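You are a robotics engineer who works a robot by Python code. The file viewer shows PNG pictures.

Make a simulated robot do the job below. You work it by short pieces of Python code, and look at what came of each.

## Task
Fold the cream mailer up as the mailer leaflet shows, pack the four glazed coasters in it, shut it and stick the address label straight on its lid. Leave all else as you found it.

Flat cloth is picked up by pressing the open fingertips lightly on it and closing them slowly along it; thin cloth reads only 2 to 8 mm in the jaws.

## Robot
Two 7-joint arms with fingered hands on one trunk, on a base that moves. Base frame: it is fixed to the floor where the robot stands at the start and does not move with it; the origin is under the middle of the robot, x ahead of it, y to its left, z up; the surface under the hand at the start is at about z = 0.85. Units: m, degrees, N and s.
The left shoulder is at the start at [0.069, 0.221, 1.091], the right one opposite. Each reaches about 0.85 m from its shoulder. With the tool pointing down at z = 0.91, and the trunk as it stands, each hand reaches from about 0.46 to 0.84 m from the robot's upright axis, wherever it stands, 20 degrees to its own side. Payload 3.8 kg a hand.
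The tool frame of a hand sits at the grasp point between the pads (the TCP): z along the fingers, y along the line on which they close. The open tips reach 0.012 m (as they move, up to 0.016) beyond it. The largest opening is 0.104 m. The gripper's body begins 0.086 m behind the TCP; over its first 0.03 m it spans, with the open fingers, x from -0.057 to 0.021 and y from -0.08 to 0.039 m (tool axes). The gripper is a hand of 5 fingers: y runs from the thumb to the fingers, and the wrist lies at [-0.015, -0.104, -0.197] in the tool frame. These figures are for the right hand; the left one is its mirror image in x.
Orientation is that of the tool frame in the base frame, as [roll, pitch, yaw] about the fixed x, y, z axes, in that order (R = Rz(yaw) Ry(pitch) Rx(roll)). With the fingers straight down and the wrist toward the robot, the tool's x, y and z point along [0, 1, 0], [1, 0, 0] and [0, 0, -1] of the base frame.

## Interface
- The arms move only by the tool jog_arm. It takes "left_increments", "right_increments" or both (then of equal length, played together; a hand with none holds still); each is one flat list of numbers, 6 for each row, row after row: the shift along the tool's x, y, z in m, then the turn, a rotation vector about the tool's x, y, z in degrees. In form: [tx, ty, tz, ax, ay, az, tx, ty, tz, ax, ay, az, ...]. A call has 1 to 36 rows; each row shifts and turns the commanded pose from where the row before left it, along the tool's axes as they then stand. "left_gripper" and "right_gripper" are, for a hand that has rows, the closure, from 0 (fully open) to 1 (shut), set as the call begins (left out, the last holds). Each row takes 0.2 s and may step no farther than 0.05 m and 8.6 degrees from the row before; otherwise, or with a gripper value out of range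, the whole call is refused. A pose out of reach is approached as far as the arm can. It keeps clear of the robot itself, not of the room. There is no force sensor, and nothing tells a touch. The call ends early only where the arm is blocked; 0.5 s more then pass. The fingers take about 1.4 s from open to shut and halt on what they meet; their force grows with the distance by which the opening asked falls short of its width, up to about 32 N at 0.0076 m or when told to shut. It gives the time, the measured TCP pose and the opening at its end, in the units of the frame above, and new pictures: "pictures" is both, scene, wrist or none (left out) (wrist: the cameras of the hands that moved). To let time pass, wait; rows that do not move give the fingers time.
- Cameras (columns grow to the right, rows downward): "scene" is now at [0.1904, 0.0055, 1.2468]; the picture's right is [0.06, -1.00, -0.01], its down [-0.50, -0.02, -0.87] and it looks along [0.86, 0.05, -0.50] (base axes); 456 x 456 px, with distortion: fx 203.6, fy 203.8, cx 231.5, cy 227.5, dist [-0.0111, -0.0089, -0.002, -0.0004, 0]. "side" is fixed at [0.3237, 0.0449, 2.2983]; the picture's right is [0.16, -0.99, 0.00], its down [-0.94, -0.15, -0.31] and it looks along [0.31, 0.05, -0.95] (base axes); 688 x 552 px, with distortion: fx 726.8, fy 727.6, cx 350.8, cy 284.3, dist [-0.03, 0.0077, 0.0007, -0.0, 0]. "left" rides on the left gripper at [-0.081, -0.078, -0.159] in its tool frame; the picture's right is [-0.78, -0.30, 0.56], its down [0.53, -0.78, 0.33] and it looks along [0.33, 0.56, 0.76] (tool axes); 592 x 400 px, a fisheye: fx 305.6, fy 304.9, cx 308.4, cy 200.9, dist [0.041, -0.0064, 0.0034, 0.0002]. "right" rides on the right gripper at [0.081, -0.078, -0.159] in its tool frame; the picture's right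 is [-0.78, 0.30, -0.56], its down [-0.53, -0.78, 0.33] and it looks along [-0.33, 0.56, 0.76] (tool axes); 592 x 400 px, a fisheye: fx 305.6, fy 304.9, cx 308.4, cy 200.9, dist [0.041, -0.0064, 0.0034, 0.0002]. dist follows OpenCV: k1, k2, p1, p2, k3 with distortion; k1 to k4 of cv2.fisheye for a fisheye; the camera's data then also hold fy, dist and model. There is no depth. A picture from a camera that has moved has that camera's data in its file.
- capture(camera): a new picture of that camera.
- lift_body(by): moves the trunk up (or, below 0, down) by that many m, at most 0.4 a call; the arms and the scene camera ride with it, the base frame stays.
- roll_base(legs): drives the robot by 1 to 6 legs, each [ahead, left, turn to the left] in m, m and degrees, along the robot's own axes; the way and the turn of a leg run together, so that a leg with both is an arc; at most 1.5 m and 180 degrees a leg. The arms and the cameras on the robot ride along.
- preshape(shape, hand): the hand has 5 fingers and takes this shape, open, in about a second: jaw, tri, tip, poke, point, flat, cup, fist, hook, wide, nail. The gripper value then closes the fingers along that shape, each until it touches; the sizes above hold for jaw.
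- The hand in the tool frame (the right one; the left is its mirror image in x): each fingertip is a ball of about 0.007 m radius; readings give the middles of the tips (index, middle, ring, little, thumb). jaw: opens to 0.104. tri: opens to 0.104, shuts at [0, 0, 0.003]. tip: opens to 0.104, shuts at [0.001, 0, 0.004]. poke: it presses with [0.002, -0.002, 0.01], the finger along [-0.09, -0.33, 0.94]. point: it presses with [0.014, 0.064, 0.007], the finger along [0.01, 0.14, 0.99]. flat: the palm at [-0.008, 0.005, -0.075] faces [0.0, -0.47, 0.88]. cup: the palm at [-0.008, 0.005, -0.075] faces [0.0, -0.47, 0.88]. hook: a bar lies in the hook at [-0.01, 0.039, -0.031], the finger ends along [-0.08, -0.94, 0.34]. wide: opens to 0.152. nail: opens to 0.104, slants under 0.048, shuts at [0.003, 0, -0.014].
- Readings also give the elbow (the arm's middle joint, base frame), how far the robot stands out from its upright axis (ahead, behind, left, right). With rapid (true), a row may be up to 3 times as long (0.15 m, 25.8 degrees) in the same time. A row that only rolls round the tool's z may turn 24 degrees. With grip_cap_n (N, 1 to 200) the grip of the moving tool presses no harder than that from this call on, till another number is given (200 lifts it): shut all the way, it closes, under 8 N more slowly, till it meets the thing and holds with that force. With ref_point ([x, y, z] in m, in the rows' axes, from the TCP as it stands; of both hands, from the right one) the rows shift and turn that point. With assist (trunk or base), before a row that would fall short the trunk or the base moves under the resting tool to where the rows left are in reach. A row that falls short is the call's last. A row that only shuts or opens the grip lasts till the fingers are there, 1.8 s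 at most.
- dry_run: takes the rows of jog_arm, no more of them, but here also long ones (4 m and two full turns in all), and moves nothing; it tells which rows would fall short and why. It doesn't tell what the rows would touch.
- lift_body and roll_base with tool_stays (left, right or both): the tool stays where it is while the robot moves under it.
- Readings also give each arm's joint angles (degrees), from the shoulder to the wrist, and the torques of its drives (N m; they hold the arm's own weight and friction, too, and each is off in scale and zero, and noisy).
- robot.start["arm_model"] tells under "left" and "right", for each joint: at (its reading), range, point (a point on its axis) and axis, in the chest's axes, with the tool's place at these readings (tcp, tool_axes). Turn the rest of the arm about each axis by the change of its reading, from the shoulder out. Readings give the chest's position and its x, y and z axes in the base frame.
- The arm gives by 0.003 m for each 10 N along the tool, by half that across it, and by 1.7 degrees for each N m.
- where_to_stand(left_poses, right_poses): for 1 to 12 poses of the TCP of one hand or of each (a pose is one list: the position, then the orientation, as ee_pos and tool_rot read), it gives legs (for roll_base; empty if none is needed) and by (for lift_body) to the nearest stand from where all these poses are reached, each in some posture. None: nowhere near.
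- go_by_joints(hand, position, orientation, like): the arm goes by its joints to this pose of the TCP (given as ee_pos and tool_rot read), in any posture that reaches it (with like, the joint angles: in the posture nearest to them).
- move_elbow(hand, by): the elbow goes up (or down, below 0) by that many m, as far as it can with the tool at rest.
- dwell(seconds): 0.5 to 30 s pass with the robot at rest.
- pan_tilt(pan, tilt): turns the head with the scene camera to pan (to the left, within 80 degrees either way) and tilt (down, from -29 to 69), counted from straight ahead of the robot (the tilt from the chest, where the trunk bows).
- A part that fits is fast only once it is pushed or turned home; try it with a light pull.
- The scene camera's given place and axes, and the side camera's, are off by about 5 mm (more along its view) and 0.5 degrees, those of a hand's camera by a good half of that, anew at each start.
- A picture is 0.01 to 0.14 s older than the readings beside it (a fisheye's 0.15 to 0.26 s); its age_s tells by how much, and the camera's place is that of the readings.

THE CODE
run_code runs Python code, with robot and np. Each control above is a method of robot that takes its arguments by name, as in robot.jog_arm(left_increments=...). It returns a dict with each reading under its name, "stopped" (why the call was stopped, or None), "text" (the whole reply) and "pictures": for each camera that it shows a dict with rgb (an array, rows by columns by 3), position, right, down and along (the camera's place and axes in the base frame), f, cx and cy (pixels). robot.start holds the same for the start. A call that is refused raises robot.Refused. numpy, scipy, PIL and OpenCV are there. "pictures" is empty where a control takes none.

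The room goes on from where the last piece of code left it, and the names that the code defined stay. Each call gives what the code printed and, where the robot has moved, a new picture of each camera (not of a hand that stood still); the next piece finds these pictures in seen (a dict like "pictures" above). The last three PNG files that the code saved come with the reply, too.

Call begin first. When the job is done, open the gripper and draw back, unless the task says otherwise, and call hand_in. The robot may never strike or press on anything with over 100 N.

Request:
begin()

```text
The code runs in /workdir/runs/start0.
t: 0.0
left_ee_pos: [0.4857, 0.2573, 1.1384]
left_tool_rot: [180.0, -0.1, 90.0]
left_width: 0.1034
left_shape: jaw
left_fingertips: [[-0.0063, 0.0581, 0.0032], [0.0111, 0.0589, 0.0041], [0.0282, 0.0596, -0.0004], [0.0432, 0.0568, -0.0185], [-0.0004, -0.0597, 0.0016]]
left_joint angles: [91.7, 52.6, -31.0, 111.2, 69.8, -115.2, 39.8]
left_joint torques: [12.64, 1.13, 2.79, 1.48, -0.34, 0.41, -0.18]
left_elbow: [0.2577, 0.4441, 1.0819]
right_ee_pos: [0.4651, -0.2239, 1.0662]
right_tool_rot: [179.9, 0.0, 90.0]
right_width: 0.1037
right_shape: jaw
right_fingertips: [[0.0056, 0.0581, 0.0029], [-0.0106, 0.0599, 0.0038], [-0.0282, 0.0588, 0.0], [-0.0428, 0.0571, -0.0187], [0.0003, -0.0589, 0.0025]]
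right_joint angles: [74.0, 50.4, -23.4, 125.3, 63.4, -115.2, 46.0]
right_joint torques: [12.49, 3.03, 5.05, 0.22, -0.54, 0.67, -0.02]
right_elbow: [0.2563, -0.4396, 1.0242]
trunk travel left (down, up): [-0.175, 0.281]
robot x, y, heading: [0.0006, -0.0011, -0.1]
stands out: [0.562, 0.323, 0.524, 0.518]
chest position: [0.03, -0.0003, 1.0996]
chest axes: [[0.9785, 0.0, -0.2062], [0.0, 1.0, 0.0], [0.2062, 0.0, 0.9785]]
head pan, tilt: [3.3, 18.2]
at 0 s; pictures: scene, right, left, side
```

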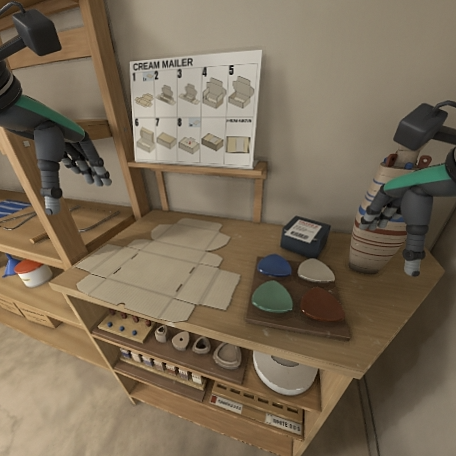

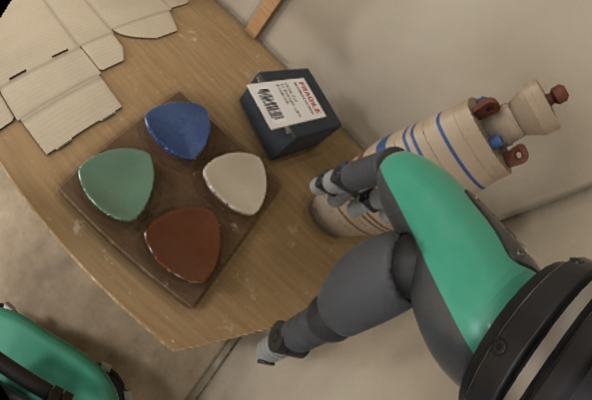

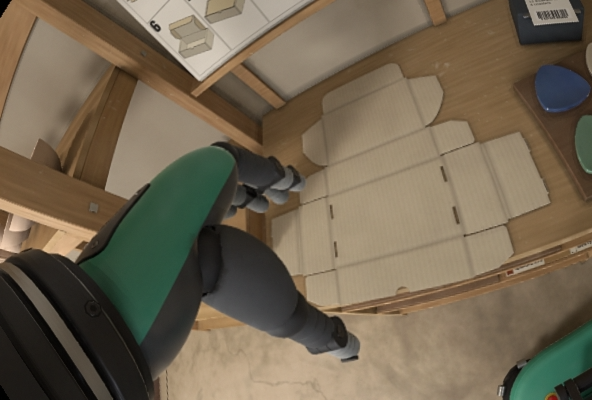

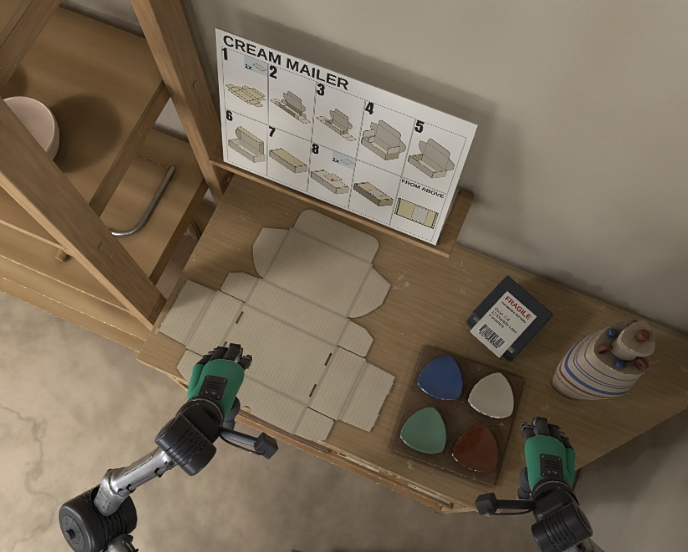

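```python
from PIL import Image
import cv2, json
S=robot.start
print(S.keys())
for k,v in S['pictures'].items():
    print(k,{a:(b if a!='rgb' else b.shape) for a,b in v.items()})
print(S['arm_model'])
def crop(img,box,s,name):
    im=Image.fromarray(img).crop(box)
    im=im.resize((int(im.width*s),int(im.height*s)),Image.LANCZOS)
    im.save(name)
crop(S['pictures']['side']['rgb'],(200,20,490,260),4,'a.png')
crop(S['pictures']['side']['rgb'],(130,190,560,500),3,'b.png')
```

```text
dict_keys(['stopped', 'text', 't', 'left_ee_pos', 'left_tool_rot', 'left_width', 'left_shape', 'left_fingertips', 'left_joint angles', 'left_joint torques', 'left_elbow', 'right_ee_pos', 'right_tool_rot', 'right_width', 'right_shape', 'right_fingertips', 'right_joint angles', 'right_joint torques', 'right_elbow', 'trunk travel left (down, up)', 'robot x, y, heading', 'stands out', 'chest position', 'chest axes', 'head pan, tilt', 'pictures', 'arm_model'])
scene {'position': array([0.1904, 0.0055, 1.2468]), 'right': array([ 0.0557, -0.9984, -0.0117]), 'down': array([-0.5009, -0.0178, -0.8653]), 'along': array([ 0.8637,  0.054 , -0.5011]), 'f': 203.6, 'cx': 231.5, 'cy': 227.5, 'fy': 203.8, 'dist': array([-0.0111, -0.0089, -0.002 , -0.0004,  0.    ]), 'model': 'radial', 'age_s': 0.09, 'rgb': (456, 456, 3)}
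right {'position': array([ 0.3869, -0.1431,  1.2263]), 'right': array([ 0.2961, -0.7765,  0.5563]), 'down': array([-0.7777, -0.5341, -0.3316]), 'along': array([ 0.5545, -0.3344, -0.762 ]), 'f': 305.6, 'cx': 308.4, 'cy': 200.9, 'fy': 304.9, 'dist': array([ 0.041 , -0.0064,  0.0034,  0.0002]), 'model': 'fisheye', 'age_s': 0.187, 'rgb': (400, 592, 3)}
left {'position': array([0.4077, 0.1754, 1.2983]), 'right': array([-0.2959, -0.7764, -0.5563]), 'down': array([-0.7765,  0.5348, -0.3333]), 'along': array([ 0.5563,  0.3333, -0.7611]), 'f': 305.6, 'cx': 308.4, 'cy': 200.9, 'fy': 304.9, 'dist': array([ 0.041 , -0.0064,  0.0034,  0.0002]), 'model': 'fisheye', 'age_s': 0.207, 'rgb': (400, 592, 3)}
side {'position': array([0.3237, 0.0449, 2.2983]), 'right': array([ 0.162 , -0.9868,  0.    ]), 'down': array([-0.9366, -0.1537, -0.3149]), 'along': array([ 0.3108,  0.051 , -0.9491]), 'f': 726.8, 'cx': 350.8, 'cy': 284.3, 'fy': 727.6, 'dist': array([-0.03  ,  0.0077,  0.0007, -0.    ,  0.    ]), 'model': 'radial', 'age_s': 0.08, 'rgb': (552, 688, 3)}
{'left': {'at': [91.74, 52.56, -31.02, 111.19, 69.76, -115.17, 39.79], 'range': [[-66.0, 170.0], [-23.0, 147.0], [-147.0, 147.0], [2.0, 144.0], [-164.0, 164.0], [-115.0, 115.0], [-172.0, 172.0]], 'point': [[0.0396, 0.1521, 0.0002], [0.0396, 0.2211, 0.0002], [0.0929, 0.2907, 0.0018], [0.2284, 0.4437, 0.0314], [0.2636, 0.4015, 0.1255], [0.2942, 0.2723, 0.3048], [0.3357, 0.2723, 0.2686]], 'axis': [[0.0, -1.0, 0.0], [-0.0307, 0.0, 0.9995], [-0.6076, -0.794, -0.0187], [0.696, -0.521, -0.4942], [-0.1372, 0.5791, -0.8036], [-0.4205, -0.7686, -0.4821], [-0.7534, -0.0003, 0.6576]], 'slides': [False, False, False, False, False, False, False], 'tcp': [0.4371, 0.2574, 0.1333], 'tool_axes': [[-0.0004, 1.0, -0.0001], [0.9786, 0.0004, 0.2059], [0.2059, 0.0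, -0.9786]]}, 'right': {'at': [73.98, 50.43, -23.36, 125.3, 63.36, -115.17, 46.04], 'range': [[-66.0, 170.0], [-23.0, 147.0], [-147.0, 147.0], [2.0, 144.0], [-164.0, 164.0], [-115.0, 115.0], [-172.0, 172.0]], 'point': [[0.0396, -0.1521, 0.0002], [0.0396, -0.2211, 0.0002], [0.0933, -0.2886, -0.0152], [0.2346, -0.4387, -0.0275], [0.2685, -0.3846, 0.0609], [0.2892, -0.2393, 0.2289], [0.3306, -0.2393, 0.1927]], 'axis': [[0.0, -1.0, 0.0], [-0.2758, 0.0, -0.9612], [0.6123, -0.7708, -0.1757], [-0.5708, -0.5848, 0.5763], [0.0926, 0.6516, 0.7529], [0.4732, -0.6941, 0.5425], [0.7535, -0.0001, -0.6574]], 'slides': [False, False, False, False, False, False, False], 'tcp': [0.432, -0.2243, 0.0574], 'tool_axes': [[0.0001, 1.0, -0.0001], [0.9785, -0.0001, 0.2062], [0.2062, -0.0001, -0.9785]]}}
at 0 s; pictures: a.png, b.png
```

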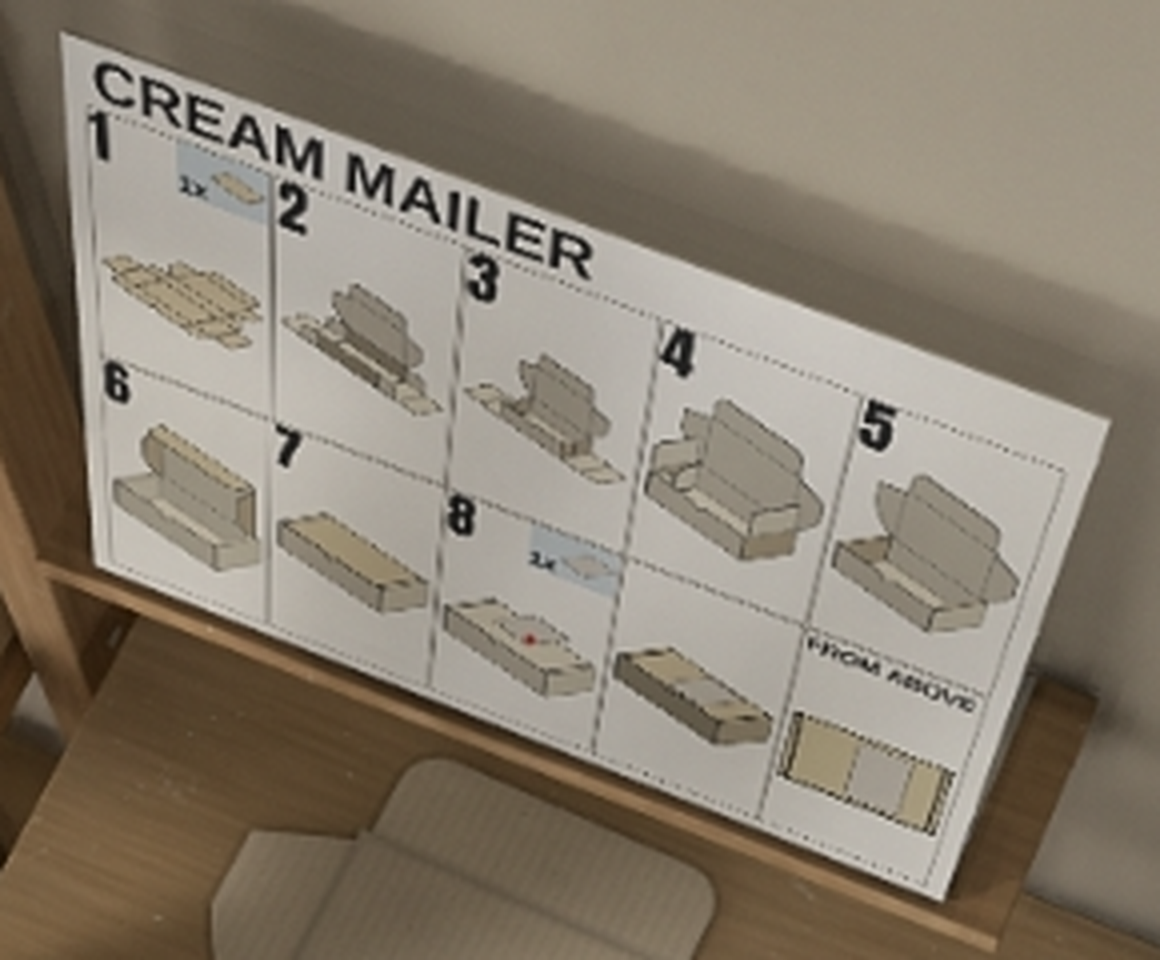

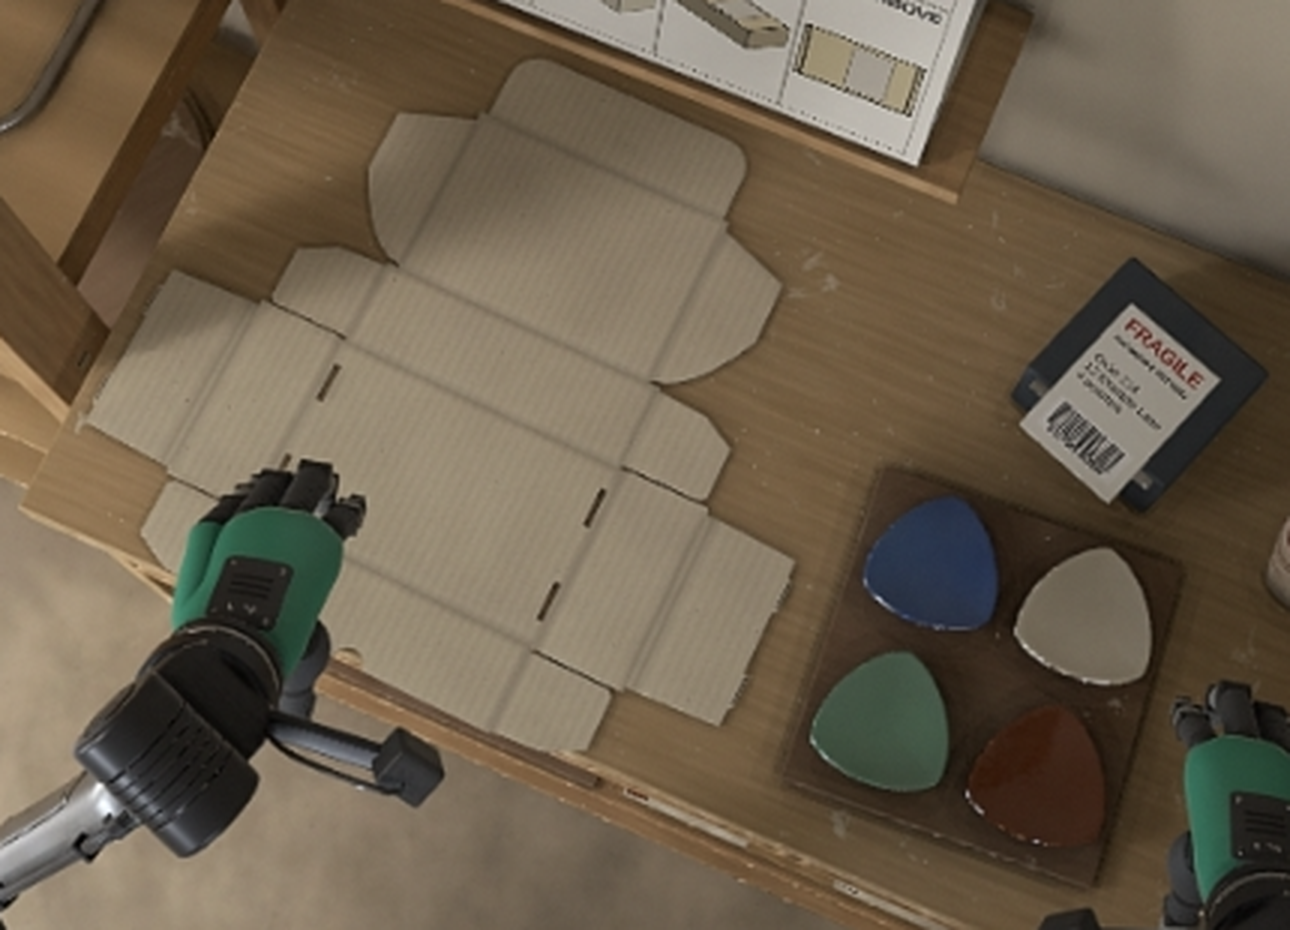

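```python
from scipy.spatial.transform import Rotation as Rot
from scipy.optimize import least_squares
np.set_printoptions(precision=4,suppress=True,linewidth=150)
def camR(c): return np.array([c['right'],c['down'],c['along']])
def Kof(c): return np.array([[c['f'],0,c['cx']],[0,c.get('fy',c['f']),c['cy']],[0,0,1.]])
def proj(c,P):
    P=np.atleast_2d(np.array(P,float))
    Q=(P-c['position'])@camR(c).T
    if c['model']=='fisheye':
        r=np.hypot(Q[:,0],Q[:,1]); th=np.arctan2(r,Q[:,2]); k=c['dist']
        td=th*(1+k[0]*th**2+k[1]*th**4+k[2]*th**6+k[3]*th**8)
        s=td/np.maximum(r,1e-9)
        return np.c_[Q[:,0]*s*c['f']+c['cx'],Q[:,1]*s*c['fy']+c['cy']]
    x=Q[:,0]/Q[:,2];y=Q[:,1]/Q[:,2];k1,k2,p1,p2,k3=c['dist'];r2=x*x+y*y
    d=1+k1*r2+k2*r2**2+k3*r2**3
    xd=x*d+2*p1*x*y+p2*(r2+2*x*x); yd=y*d+p1*(r2+2*y*y)+2*p2*x*y
    return np.c_[xd*c['f']+c['cx'],yd*c['fy']+c['cy']]
def ray(c,uv):
    uv=np.array(uv,float).reshape(-1,1,2)
    if c['model']=='fisheye':
        xd=(uv[:,0,0]-c['cx'])/c['f']; yd=(uv[:,0,1]-c['cy'])/c['fy']; td=np.hypot(xd,yd); th=td.copy(); k=c['dist']
        for i in range(20): th=td/(1+k[0]*th**2+k[1]*th**4+k[2]*th**6+k[3]*th**8)
        d=np.c_[np.sin(th)*xd/np.maximum(td,1e-9),np.sin(th)*yd/np.maximum(td,1e-9),np.cos(th)]
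    else:
        n=cv2.undistortPoints(uv,Kof(c),np.array(c['dist'])).reshape(-1,2)
        d=np.c_[n,np.ones(len(n))]
    d=d@camR(c)
    return d/np.linalg.norm(d,axis=1)[:,None]
def onz(c,uv,z):
    d=ray(c,uv); t=(z-c['position'][2])/d[:,2]
    return c['position']+d*t[:,None]
def tri(obs):
    A=np.zeros((3,3));b=np.zeros(3)
    for c,uv in obs:
        d=ray(c,uv)[0];M=np.eye(3)-np.outer(d,d);A+=M;b+=M@c['position']
    P=np.linalg.solve(A,b)
    return P,[float(np.linalg.norm(np.cross(P-c['position'],ray(c,uv)[0]))) for c,uv in obs]
def ortho(c,o,ex,ey,xr,yr,res=0.0005):
    # picture: columns along ex, rows along -ey
    xs=np.arange(xr[0],xr[1],res); ys=np.arange(yr[1],yr[0],-res)
    X,Y=np.meshgrid(xs,ys)
    P=np.array(o)+X.reshape(-1,1)*np.array(ex)+Y.reshape(-1,1)*np.array(ey)
    uv=proj(c,P).astype(np.float32).reshape(len(ys),len(xs),2)
    return cv2.remap(c['rgb'],uv[...,0],uv[...,1],cv2.INTER_CUBIC)
P0=S['pictures']
crop(P0['left']['rgb'],(250,40,580,330),4,'a.png')
crop(P0['scene']['rgb'],(40,190,380,380),4,'b.png')
crop(P0['right']['rgb'],(0,0,380,360),3,'c.png')
```

```text
at 0 s; pictures: a.png, b.png, c.png
```

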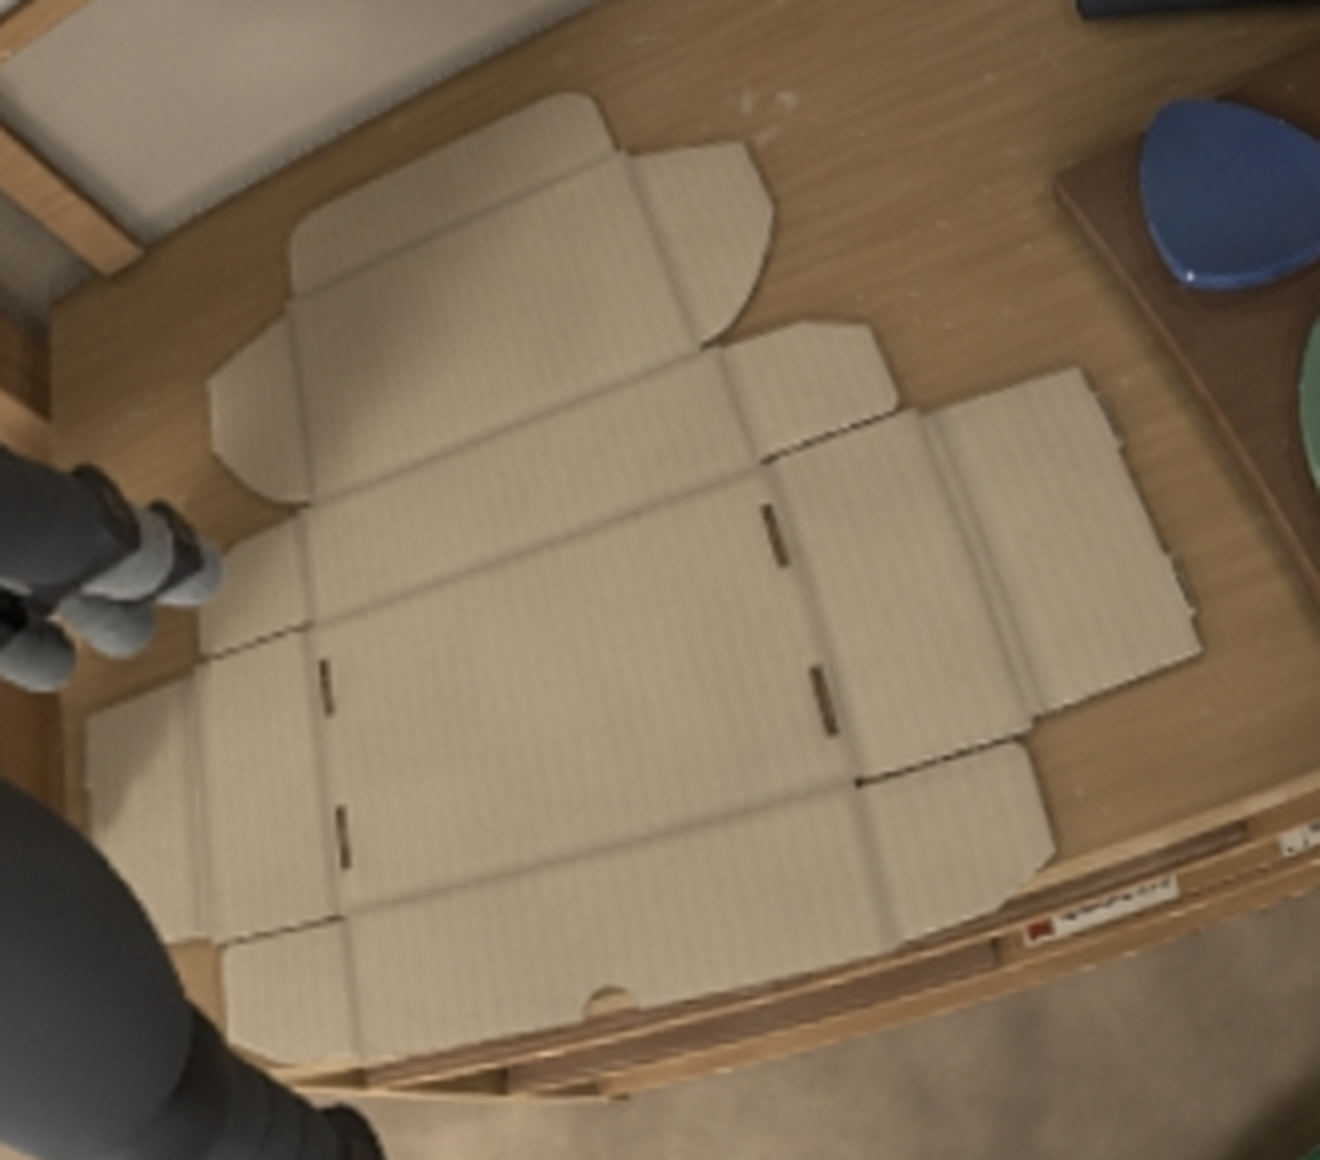

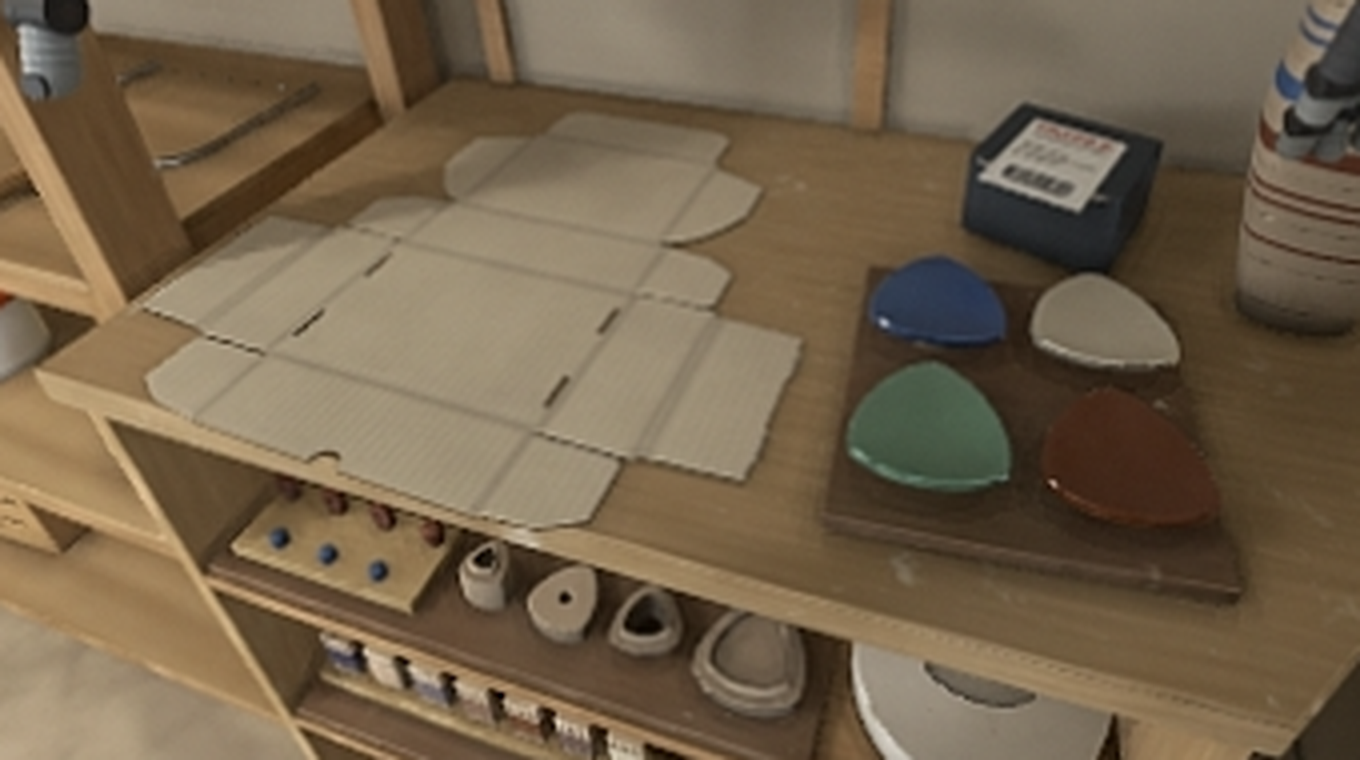

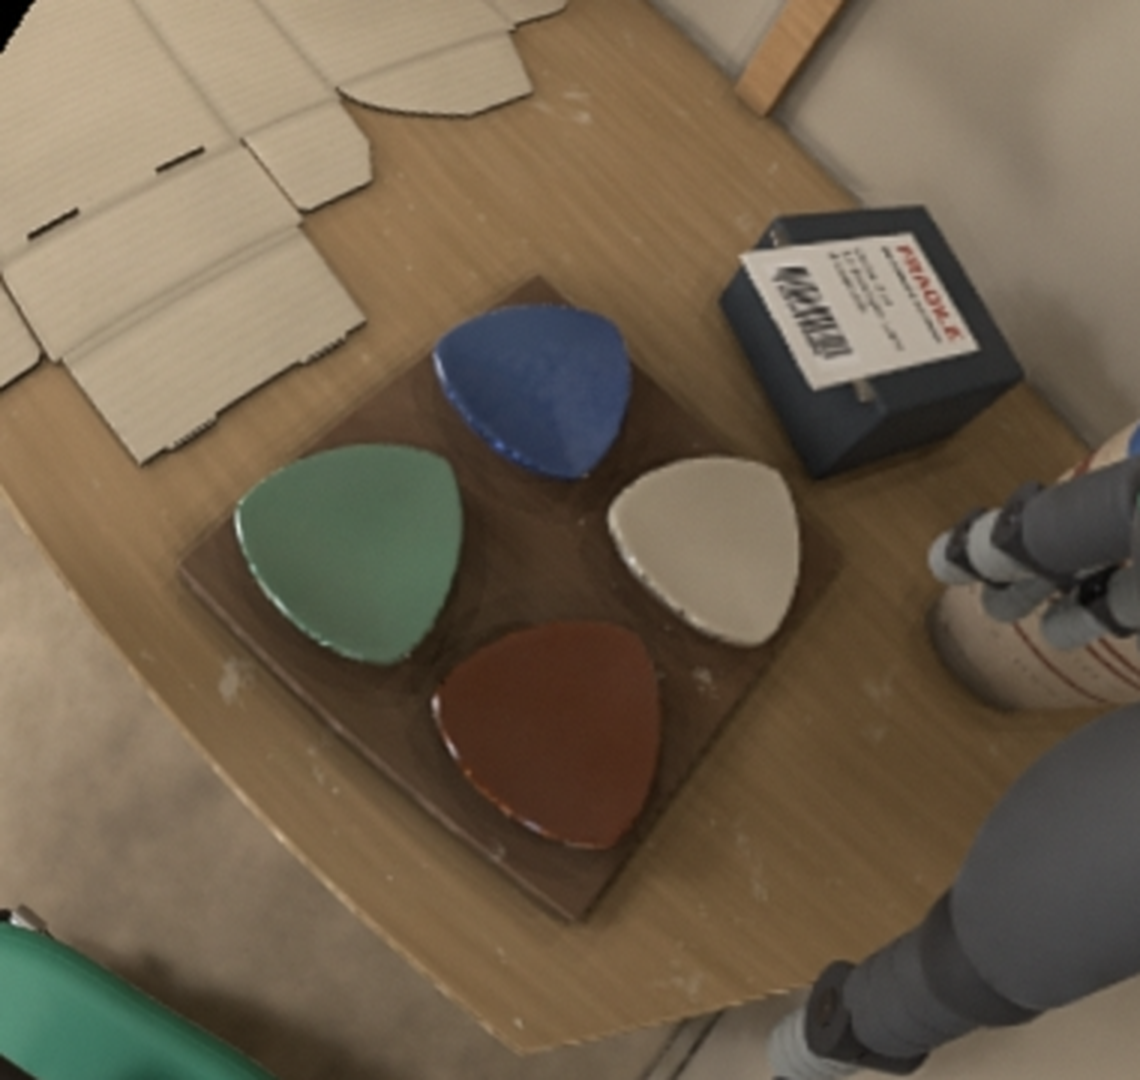

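```python
L=lambda u,v:(P0['left'],(250+u/4-0.375,40+v/4-0.375))
SC=lambda u,v:(P0['scene'],(40+u/4-0.375,190+v/4-0.375))
Rr=lambda u,v:(P0['right'],(u/3-0.33,v/3-0.33))
SD=lambda u,v:(P0['side'],(130+u/3-0.33,190+v/3-0.33))
pts={'slotRB':[L(776,536),SC(608,320),Rr(181,159),SD(595,508)],
'slotRF':[L(825,700),SC(557,391),Rr(53,223),SD(548,601)],
'slotLB':[L(326,688),SC(377,264),SD(329,382)],
'RBcorner':[L(1078,368),SC(803,339),Rr(367,322),SD(796,561)],
'RFcorner':[L(1203,652),SC(745,480),Rr(141,463),SD(721,724)],
'lidwingR':[L(743,143),SC(763,188),Rr(532,92),SD(782,285)]}
for k,o in pts.items():
    print(k,*tri(o)); 
    for c,uv in o: print('    ',onz(c,uv,0.852)[0])
```

```text
slotRB [0.6277 0.1432 0.8536] [0.005119219400272671, 0.005752983066649296, 0.0022621062886111756, 0.004475722962027339]
     [0.6287 0.1379 0.852 ]
     [0.6265 0.1488 0.852 ]
     [0.6263 0.1448 0.852 ]
     [0.6325 0.1424 0.852 ]
slotRF [0.5598 0.1623 0.8538] [0.005055444424885269, 0.004816061618033651, 0.002761964914237795, 0.0050391391624864555]
     [0.5606 0.1572 0.852 ]
     [0.5581 0.1667 0.852 ]
     [0.5579 0.1646 0.852 ]
     [0.5652 0.1625 0.852 ]
slotLB [0.6869 0.3412 0.8504] [0.0037112007651102486, 0.006995980349820083, 0.004077289327495415]
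     [0.6855 0.3367 0.852 ]
     [0.6824 0.3465 0.852 ]
     [0.6898 0.3385 0.852 ]
RBcorner [0.6143 0.0039 0.853 ] [0.0049833804314512765, 0.005367211193370386, 0.002834281230228925, 0.004161868652200715]
     [ 0.615  -0.0018  0.852 ]
     [0.6132 0.009  0.852 ]
     [0.6116 0.004  0.852 ]
     [0.6187 0.0031 0.852 ]
RFcorner [0.4974 0.0365 0.8546] [0.004174396797884692, 0.004241195551200872, 0.0029716126046894073, 0.006050891057998386]
     [0.497  0.0314 0.852 ]
     [0.4963 0.04   0.852 ]
     [0.4951 0.0382 0.852 ]
     [0.5038 0.0362 0.852 ]
lidwingR [0.8057 0.0422 0.8531] [0.005961647032655634, 0.0063377389882669265, 0.0030476446494631833, 0.003961403457954805]
     [0.8074 0.0356 0.852 ]
     [0.8055 0.0484 0.852 ]
     [0.8026 0.0427 0.852 ]
     [0.8099 0.0407 0.852 ]
at 0 s; pictures: none, as the robot has not moved
```

```python
from PIL import ImageDraw
def grid(img,xr,yr,res,step=0.05,name=None,col=(0,255,255)):
    im=Image.fromarray(img); d=ImageDraw.Draw(im)
    for x in np.arange(np.ceil(xr[0]/step)*step,xr[1],step):
        u=(x-xr[0])/res; d.text((u+2,2),'%d'%round(x*1000),fill=(255,255,0))
        for y in np.arange(np.ceil(yr[0]/step)*step,yr[1],step):
            v=(yr[1]-y)/res; d.line([u-4,v,u+4,v],fill=col); d.line([u,v-4,u,v+4],fill=col)
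    for y in np.arange(np.ceil(yr[0]/step)*step,yr[1],step):
        v=(yr[1]-y)/res; d.text((2,v),'%d'%round(y*1000),fill=(255,255,0))
    if name: im.save(name)
    return im
a=np.radians(-16)
ey=np.array([np.cos(a),np.sin(a),0]); ex=np.array([np.sin(a),-np.cos(a),0])
o=np.array([0.6235,0.249,0.853])
xr=(-0.3,0.3);yr=(-0.17,0.33)
grid(ortho(P0['left'],o,ex,ey,xr,yr),xr,yr,0.0005,name='a.png')
grid(ortho(P0['side'],o,ex,ey,xr,yr),xr,yr,0.0005,name='b.png')
xr=(-0.4,0.8);yr=(-0.3,0.45)
grid(ortho(P0['side'],o,ex,ey,xr,yr,0.001),xr,yr,0.001,0.1,name='c.png')
```

```text
at 0 s; pictures: a.png, b.png, c.png
```

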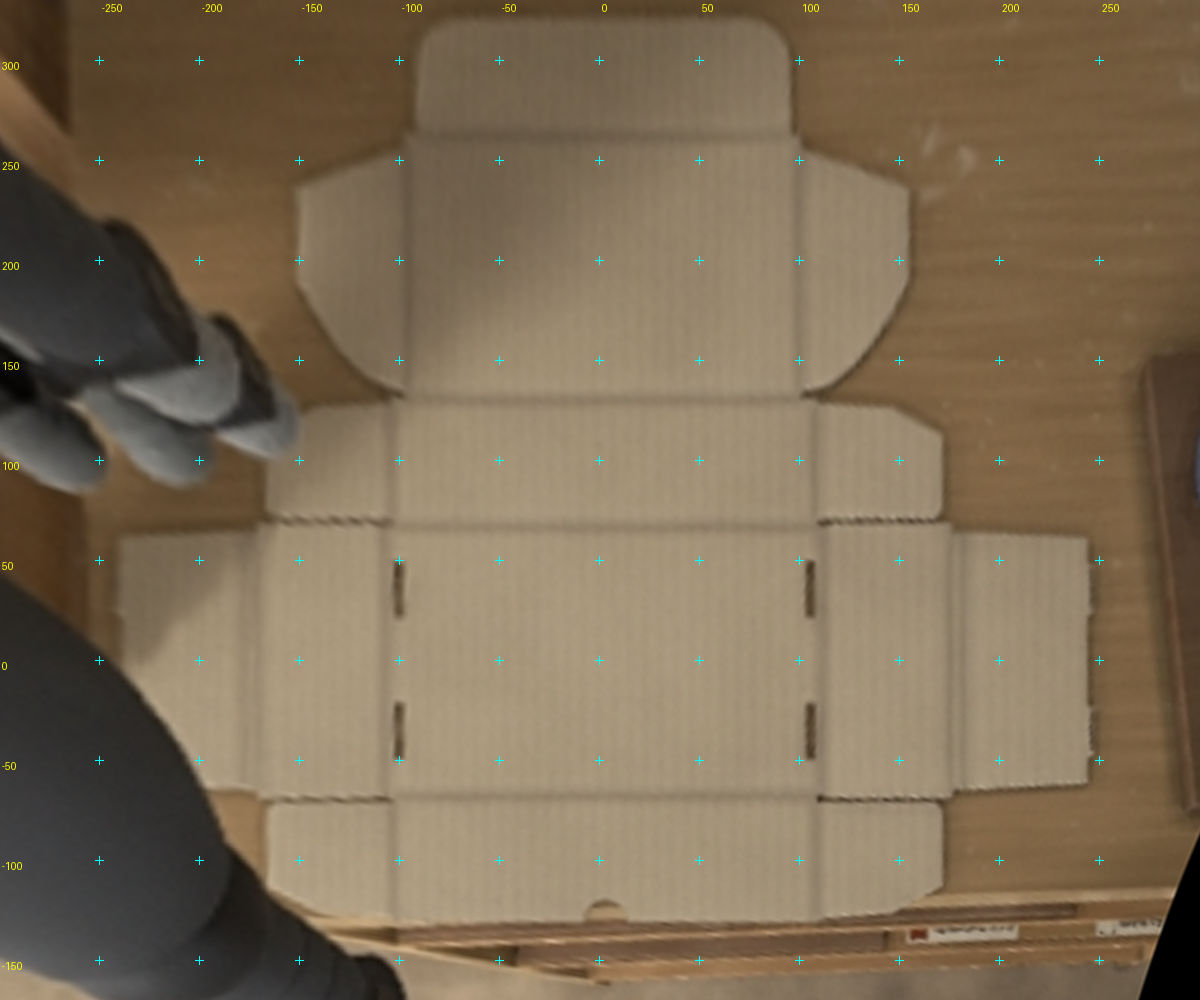

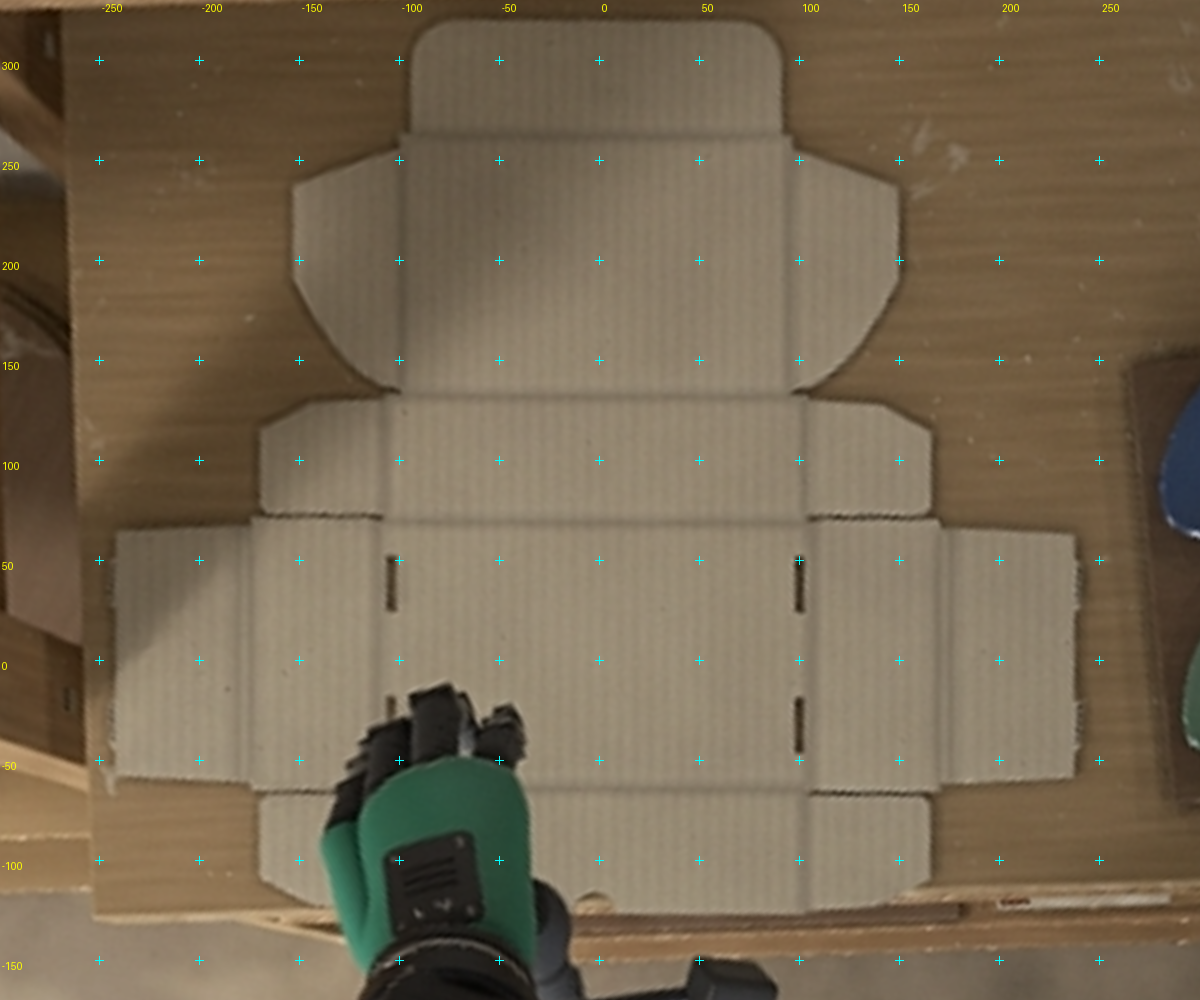

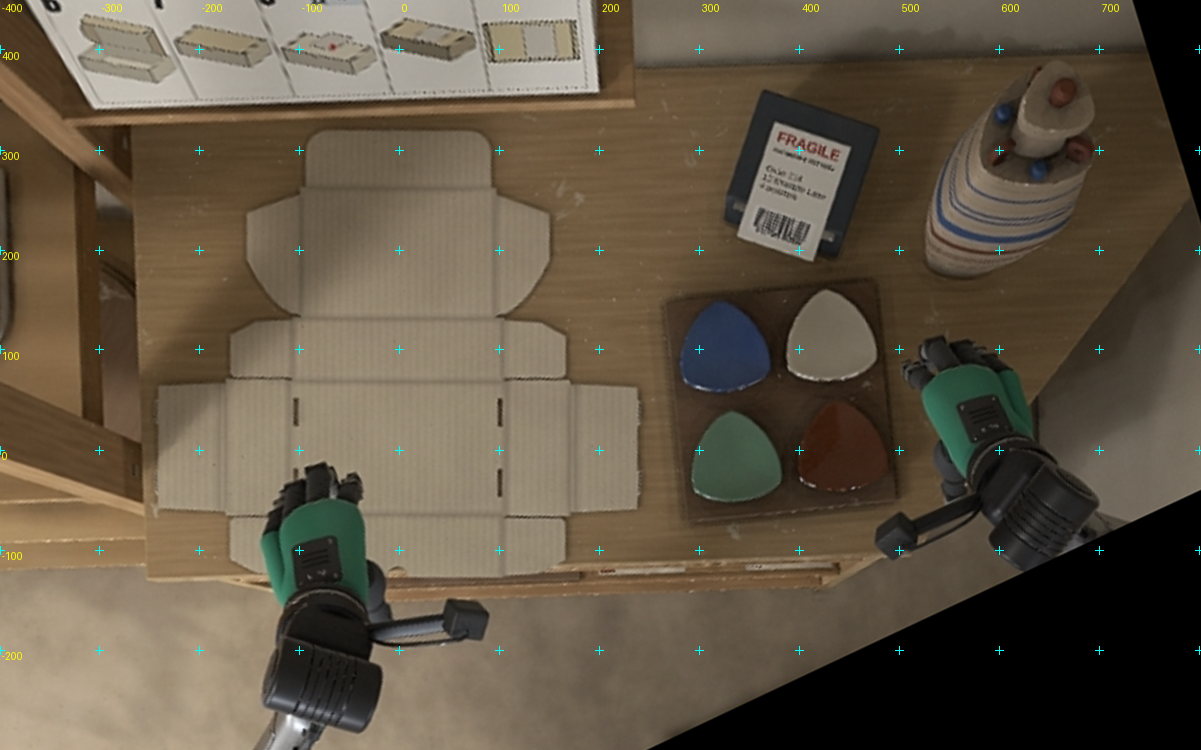

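```python
from scipy.spatial.transform import Slerp
last=dict(S)
CMD={}
def rpy2R(r): return Rot.from_euler('xyz',r,degrees=True).as_matrix()
def R2rpy(R): return Rot.from_matrix(R).as_euler('xyz',degrees=True)
def meas(h): return np.array(last[h+'_ee_pos'],float),rpy2R(last[h+'_tool_rot'])
def sync(h=None):
    for k in ([h] if h else ['left','right']): CMD[k]=meas(k)
sync()
def upd(r):
    last.update({k:v for k,v in r.items() if k!='pictures'}); return r
def steps_needed(a,b,v,w):
    return max(1,int(np.ceil(max(np.linalg.norm(b[0]-a[0])/v,np.degrees(Rot.from_matrix(a[1].T@b[1]).magnitude())/w)-1e-6)))
def interp(a,b,n):
    rv=Rot.from_matrix(a[1].T@b[1]).as_rotvec()
    return [(a[0]+(b[0]-a[0])*t,a[1]@Rot.from_rotvec(rv*t).as_matrix()) for t in np.arange(1,n+1)/n]
def torows(a,poses):
    out=[]
    for b in poses:
        out+=list(a[1].T@(b[0]-a[0]))+list(np.degrees(Rot.from_matrix(a[1].T@b[1]).as_rotvec())); a=b
    return [float(x) for x in out]
def plan(paths,v,w):
    hs=list(paths); n=max(len(p) for p in paths.values())
    cur={h:CMD[h] for h in hs}; out={h:[] for h in hs}
    for i in range(n):
        tg={h:paths[h][min(i,len(paths[h])-1)] for h in hs}
        m=max(steps_needed(cur[h],tg[h],v,w) for h in hs)
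        for h in hs: out[h]+=interp(cur[h],tg[h],m); cur[h]=tg[h]
    return out
def move(left=None,right=None,v=0.03,w=7,lg=None,rg=None,quiet=False,**kw):
    paths={h:(p if isinstance(p,list) else [p]) for h,p in (('left',left),('right',right)) if p is not None}
    out=plan(paths,v,w); n=len(next(iter(out.values())))
    for s in range(0,n,36):
        a=dict(kw)
        for h in out: a[h+'_increments']=torows(CMD[h],out[h][s:s+36])
        if lg is not None: a['left_gripper']=lg
        if rg is not None: a['right_gripper']=rg
        r=upd(robot.jog_arm(**a))
        for h in out: CMD[h]=out[h][s:s+36][-1]
        if r['stopped']:
            print('STOPPED',r['stopped']); print(r['text'][:600])
            for h in out: sync(h)
            break
    if not quiet:
        for h in out:
            p,R=meas(h); print(h,'err mm',np.round((p-CMD[h][0])*1000,1),'deg',np.round(np.degrees(Rot.from_matrix(R@CMD[h][1].T).as_rotvec()),1),'w',last[h+'_width'],'q',last[h+'_joint angles'])
    return r
def dry(left=None,right=None):
    a={}
    for h,p in (('left',left),('right',right)):
        if p is not None: a[h+'_increments']=torows(CMD[h],p if isinstance(p,list) else [p])
    r=robot.dry_run(**a); print(r['text']); return r
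Rd=rpy2R([180,0,90])
r=move(left=(np.array([0.42,0.17,1.08]),Rd),right=(np.array([0.42,-0.20,1.08]),Rd))
print(r['text'])
```

```text
left err mm [ 0.4 -0.8  0.2] deg [ 0.1 -0.   0. ] w 0.1034 q [101.6, 58.4, -50.7, 131.2, 79.9, -106.8, 64.8]
right err mm [ 0.2 -2.   1.4] deg [-0.  0. -0.] w 0.1037 q [83.6, 55.1, -30.2, 131.5, 74.0, -115.3, 57.0]
t: 2.2
left_ee_pos: [0.4204, 0.1692, 1.0802]
left_tool_rot: [180.0, -0.1, 90.0]
left_width: 0.1034
left_shape: jaw
left_fingertips: [[-0.0063, 0.0581, 0.0032], [0.0111, 0.0589, 0.0041], [0.0282, 0.0596, -0.0004], [0.0432, 0.0568, -0.0185], [-0.0004, -0.0597, 0.0016]]
left_joint angles: [101.6, 58.4, -50.7, 131.2, 79.9, -106.8, 64.8]
left_joint torques: [10.72, 0.52, 3.14, -0.07, -0.56, 0.2, -0.18]
left_elbow: [0.2383, 0.4597, 1.1097]
right_ee_pos: [0.4202, -0.202, 1.0814]
right_tool_rot: [-180.0, 0.0, 90.0]
right_width: 0.1037
right_shape: jaw
right_fingertips: [[0.0056, 0.0581, 0.0029], [-0.0106, 0.0599, 0.0038], [-0.0282, 0.0588, 0.0], [-0.0428, 0.0571, -0.0187], [0.0003, -0.0589, 0.0025]]
right_joint angles: [83.6, 55.1, -30.2, 131.5, 74.0, -115.3, 57.0]
right_joint torques: [11.9, 1.79, 4.89, -0.92, -0.72, 0.38, 0.01]
right_elbow: [0.2471, -0.4534, 1.0596]
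left joints allow a turn about the tool's z of: [210.0, -130.0]
right joints allow a turn about the tool's z of: [130.0, -200.0]
trunk travel left (down, up): [-0.175, 0.281]
robot x, y, heading: [0.0006, -0.0011, -0.1]
stands out: [0.497, 0.323, 0.531, 0.53]
chest position: [0.0299, -0.0003, 1.1]
chest axes: [[0.9786, 0.0, -0.2057], [0.0, 1.0, 0.0], [0.2057, 0.0, 0.9786]]
head pan, tilt: [3.3, 18.2]
at 2 s; pictures: scene, right, left, side
```

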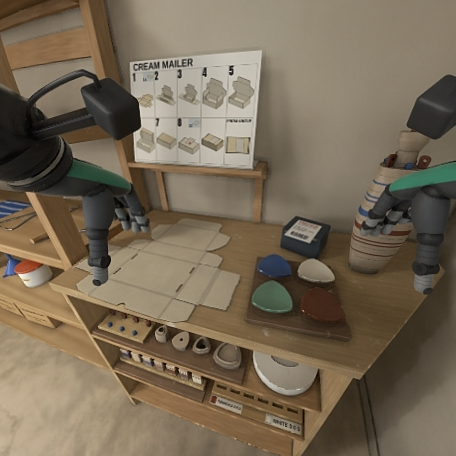

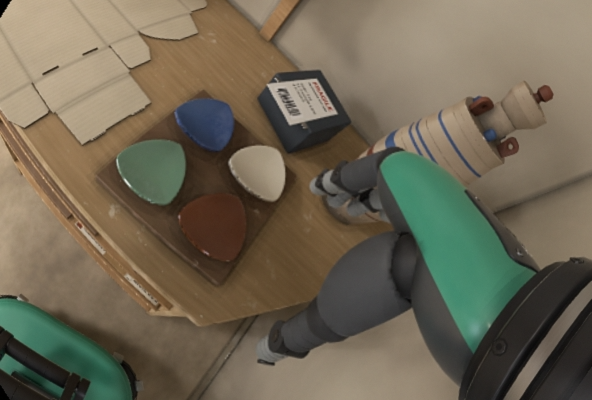

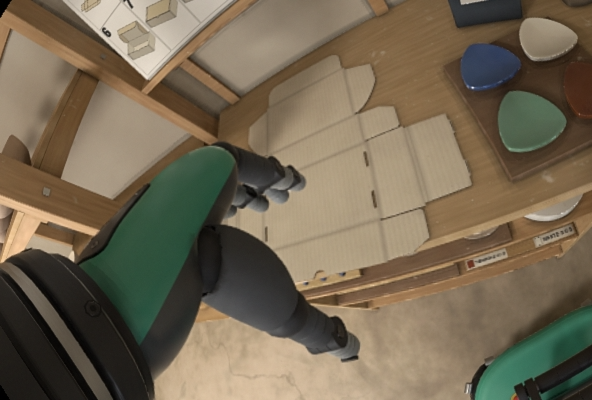

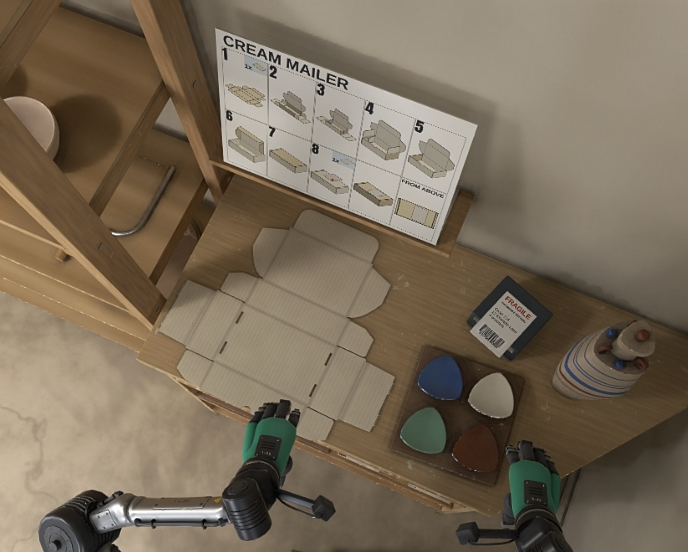

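```python
r=upd(robot.roll_base(legs=[[0,0,-15.9],[-0.02,0.39,0]])); sync(); print(r['text'])
r=upd(robot.pan_tilt(pan=0,tilt=30))
```

```text
t: 4.3
left_ee_pos: [0.4199, 0.1687, 1.0805]
left_tool_rot: [180.0, -0.1, 89.9]
left_width: 0.1034
left_shape: jaw
left_fingertips: [[-0.0063, 0.0581, 0.0032], [0.0111, 0.0589, 0.0041], [0.0282, 0.0596, -0.0004], [0.0432, 0.0568, -0.0185], [-0.0004, -0.0597, 0.0016]]
left_joint angles: [101.6, 58.4, -50.7, 131.2, 79.9, -106.8, 64.8]
left_joint torques: [10.93, 0.27, 3.13, -0.09, -0.55, 0.2, -0.16]
left_elbow: [0.2435, 0.4585, 1.1107]
right_ee_pos: [0.4218, -0.2027, 1.0804]
right_tool_rot: [180.0, 0.0, 89.8]
right_width: 0.1037
right_shape: jaw
right_fingertips: [[0.0056, 0.0581, 0.0029], [-0.0106, 0.0599, 0.0038], [-0.0282, 0.0588, 0.0], [-0.0428, 0.0571, -0.0187], [0.0003, -0.0589, 0.0025]]
right_joint angles: [83.6, 55.1, -30.2, 131.5, 74.0, -115.3, 57.0]
right_joint torques: [11.07, 1.98, 5.07, -0.91, -0.62, 0.52, -0.02]
right_elbow: [0.2468, -0.454, 1.0604]
trunk travel left (down, up): [-0.175, 0.281]
robot x, y, heading: [0.0006, -0.0011, -0.3]
stands out: [0.497, 0.323, 0.531, 0.53]
chest position: [0.0298, -0.0004, 1.1]
chest axes: [[0.9786, -0.0028, -0.2057], [0.0028, 1.0, 0.0], [0.2057, -0.0006, 0.9786]]
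head pan, tilt: [3.3, 18.2]
stopped in leg 1: the robot was blocked (the scanner: something stands in an arm's way); the commanded pose is now the measured one
at 5 s; pictures: scene, side
```

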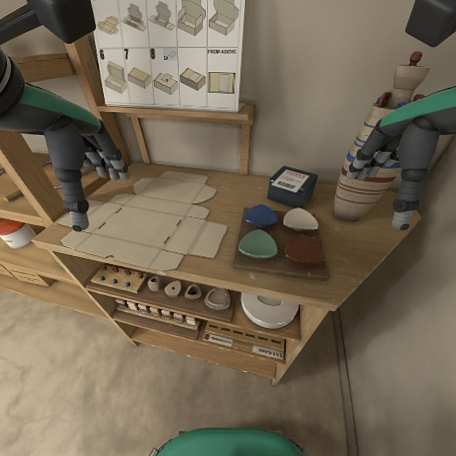

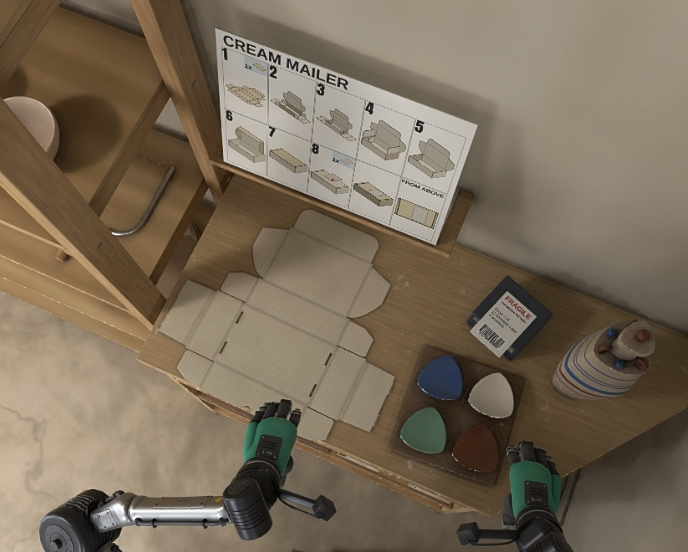

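```python
r=upd(robot.roll_base(legs=[[0.0,0.22,0]])); sync(); print(r['stopped'],r['robot x, y, heading'])
if not r['stopped']:
    r=upd(robot.roll_base(legs=[[0,0,-15.7]])); sync(); print(r['stopped'],r['robot x, y, heading'])
```

```text
None [-0.0019, 0.2221, -0.2]
None [0.0002, 0.2243, -15.7]
at 9 s; pictures: scene, right, left, side
```

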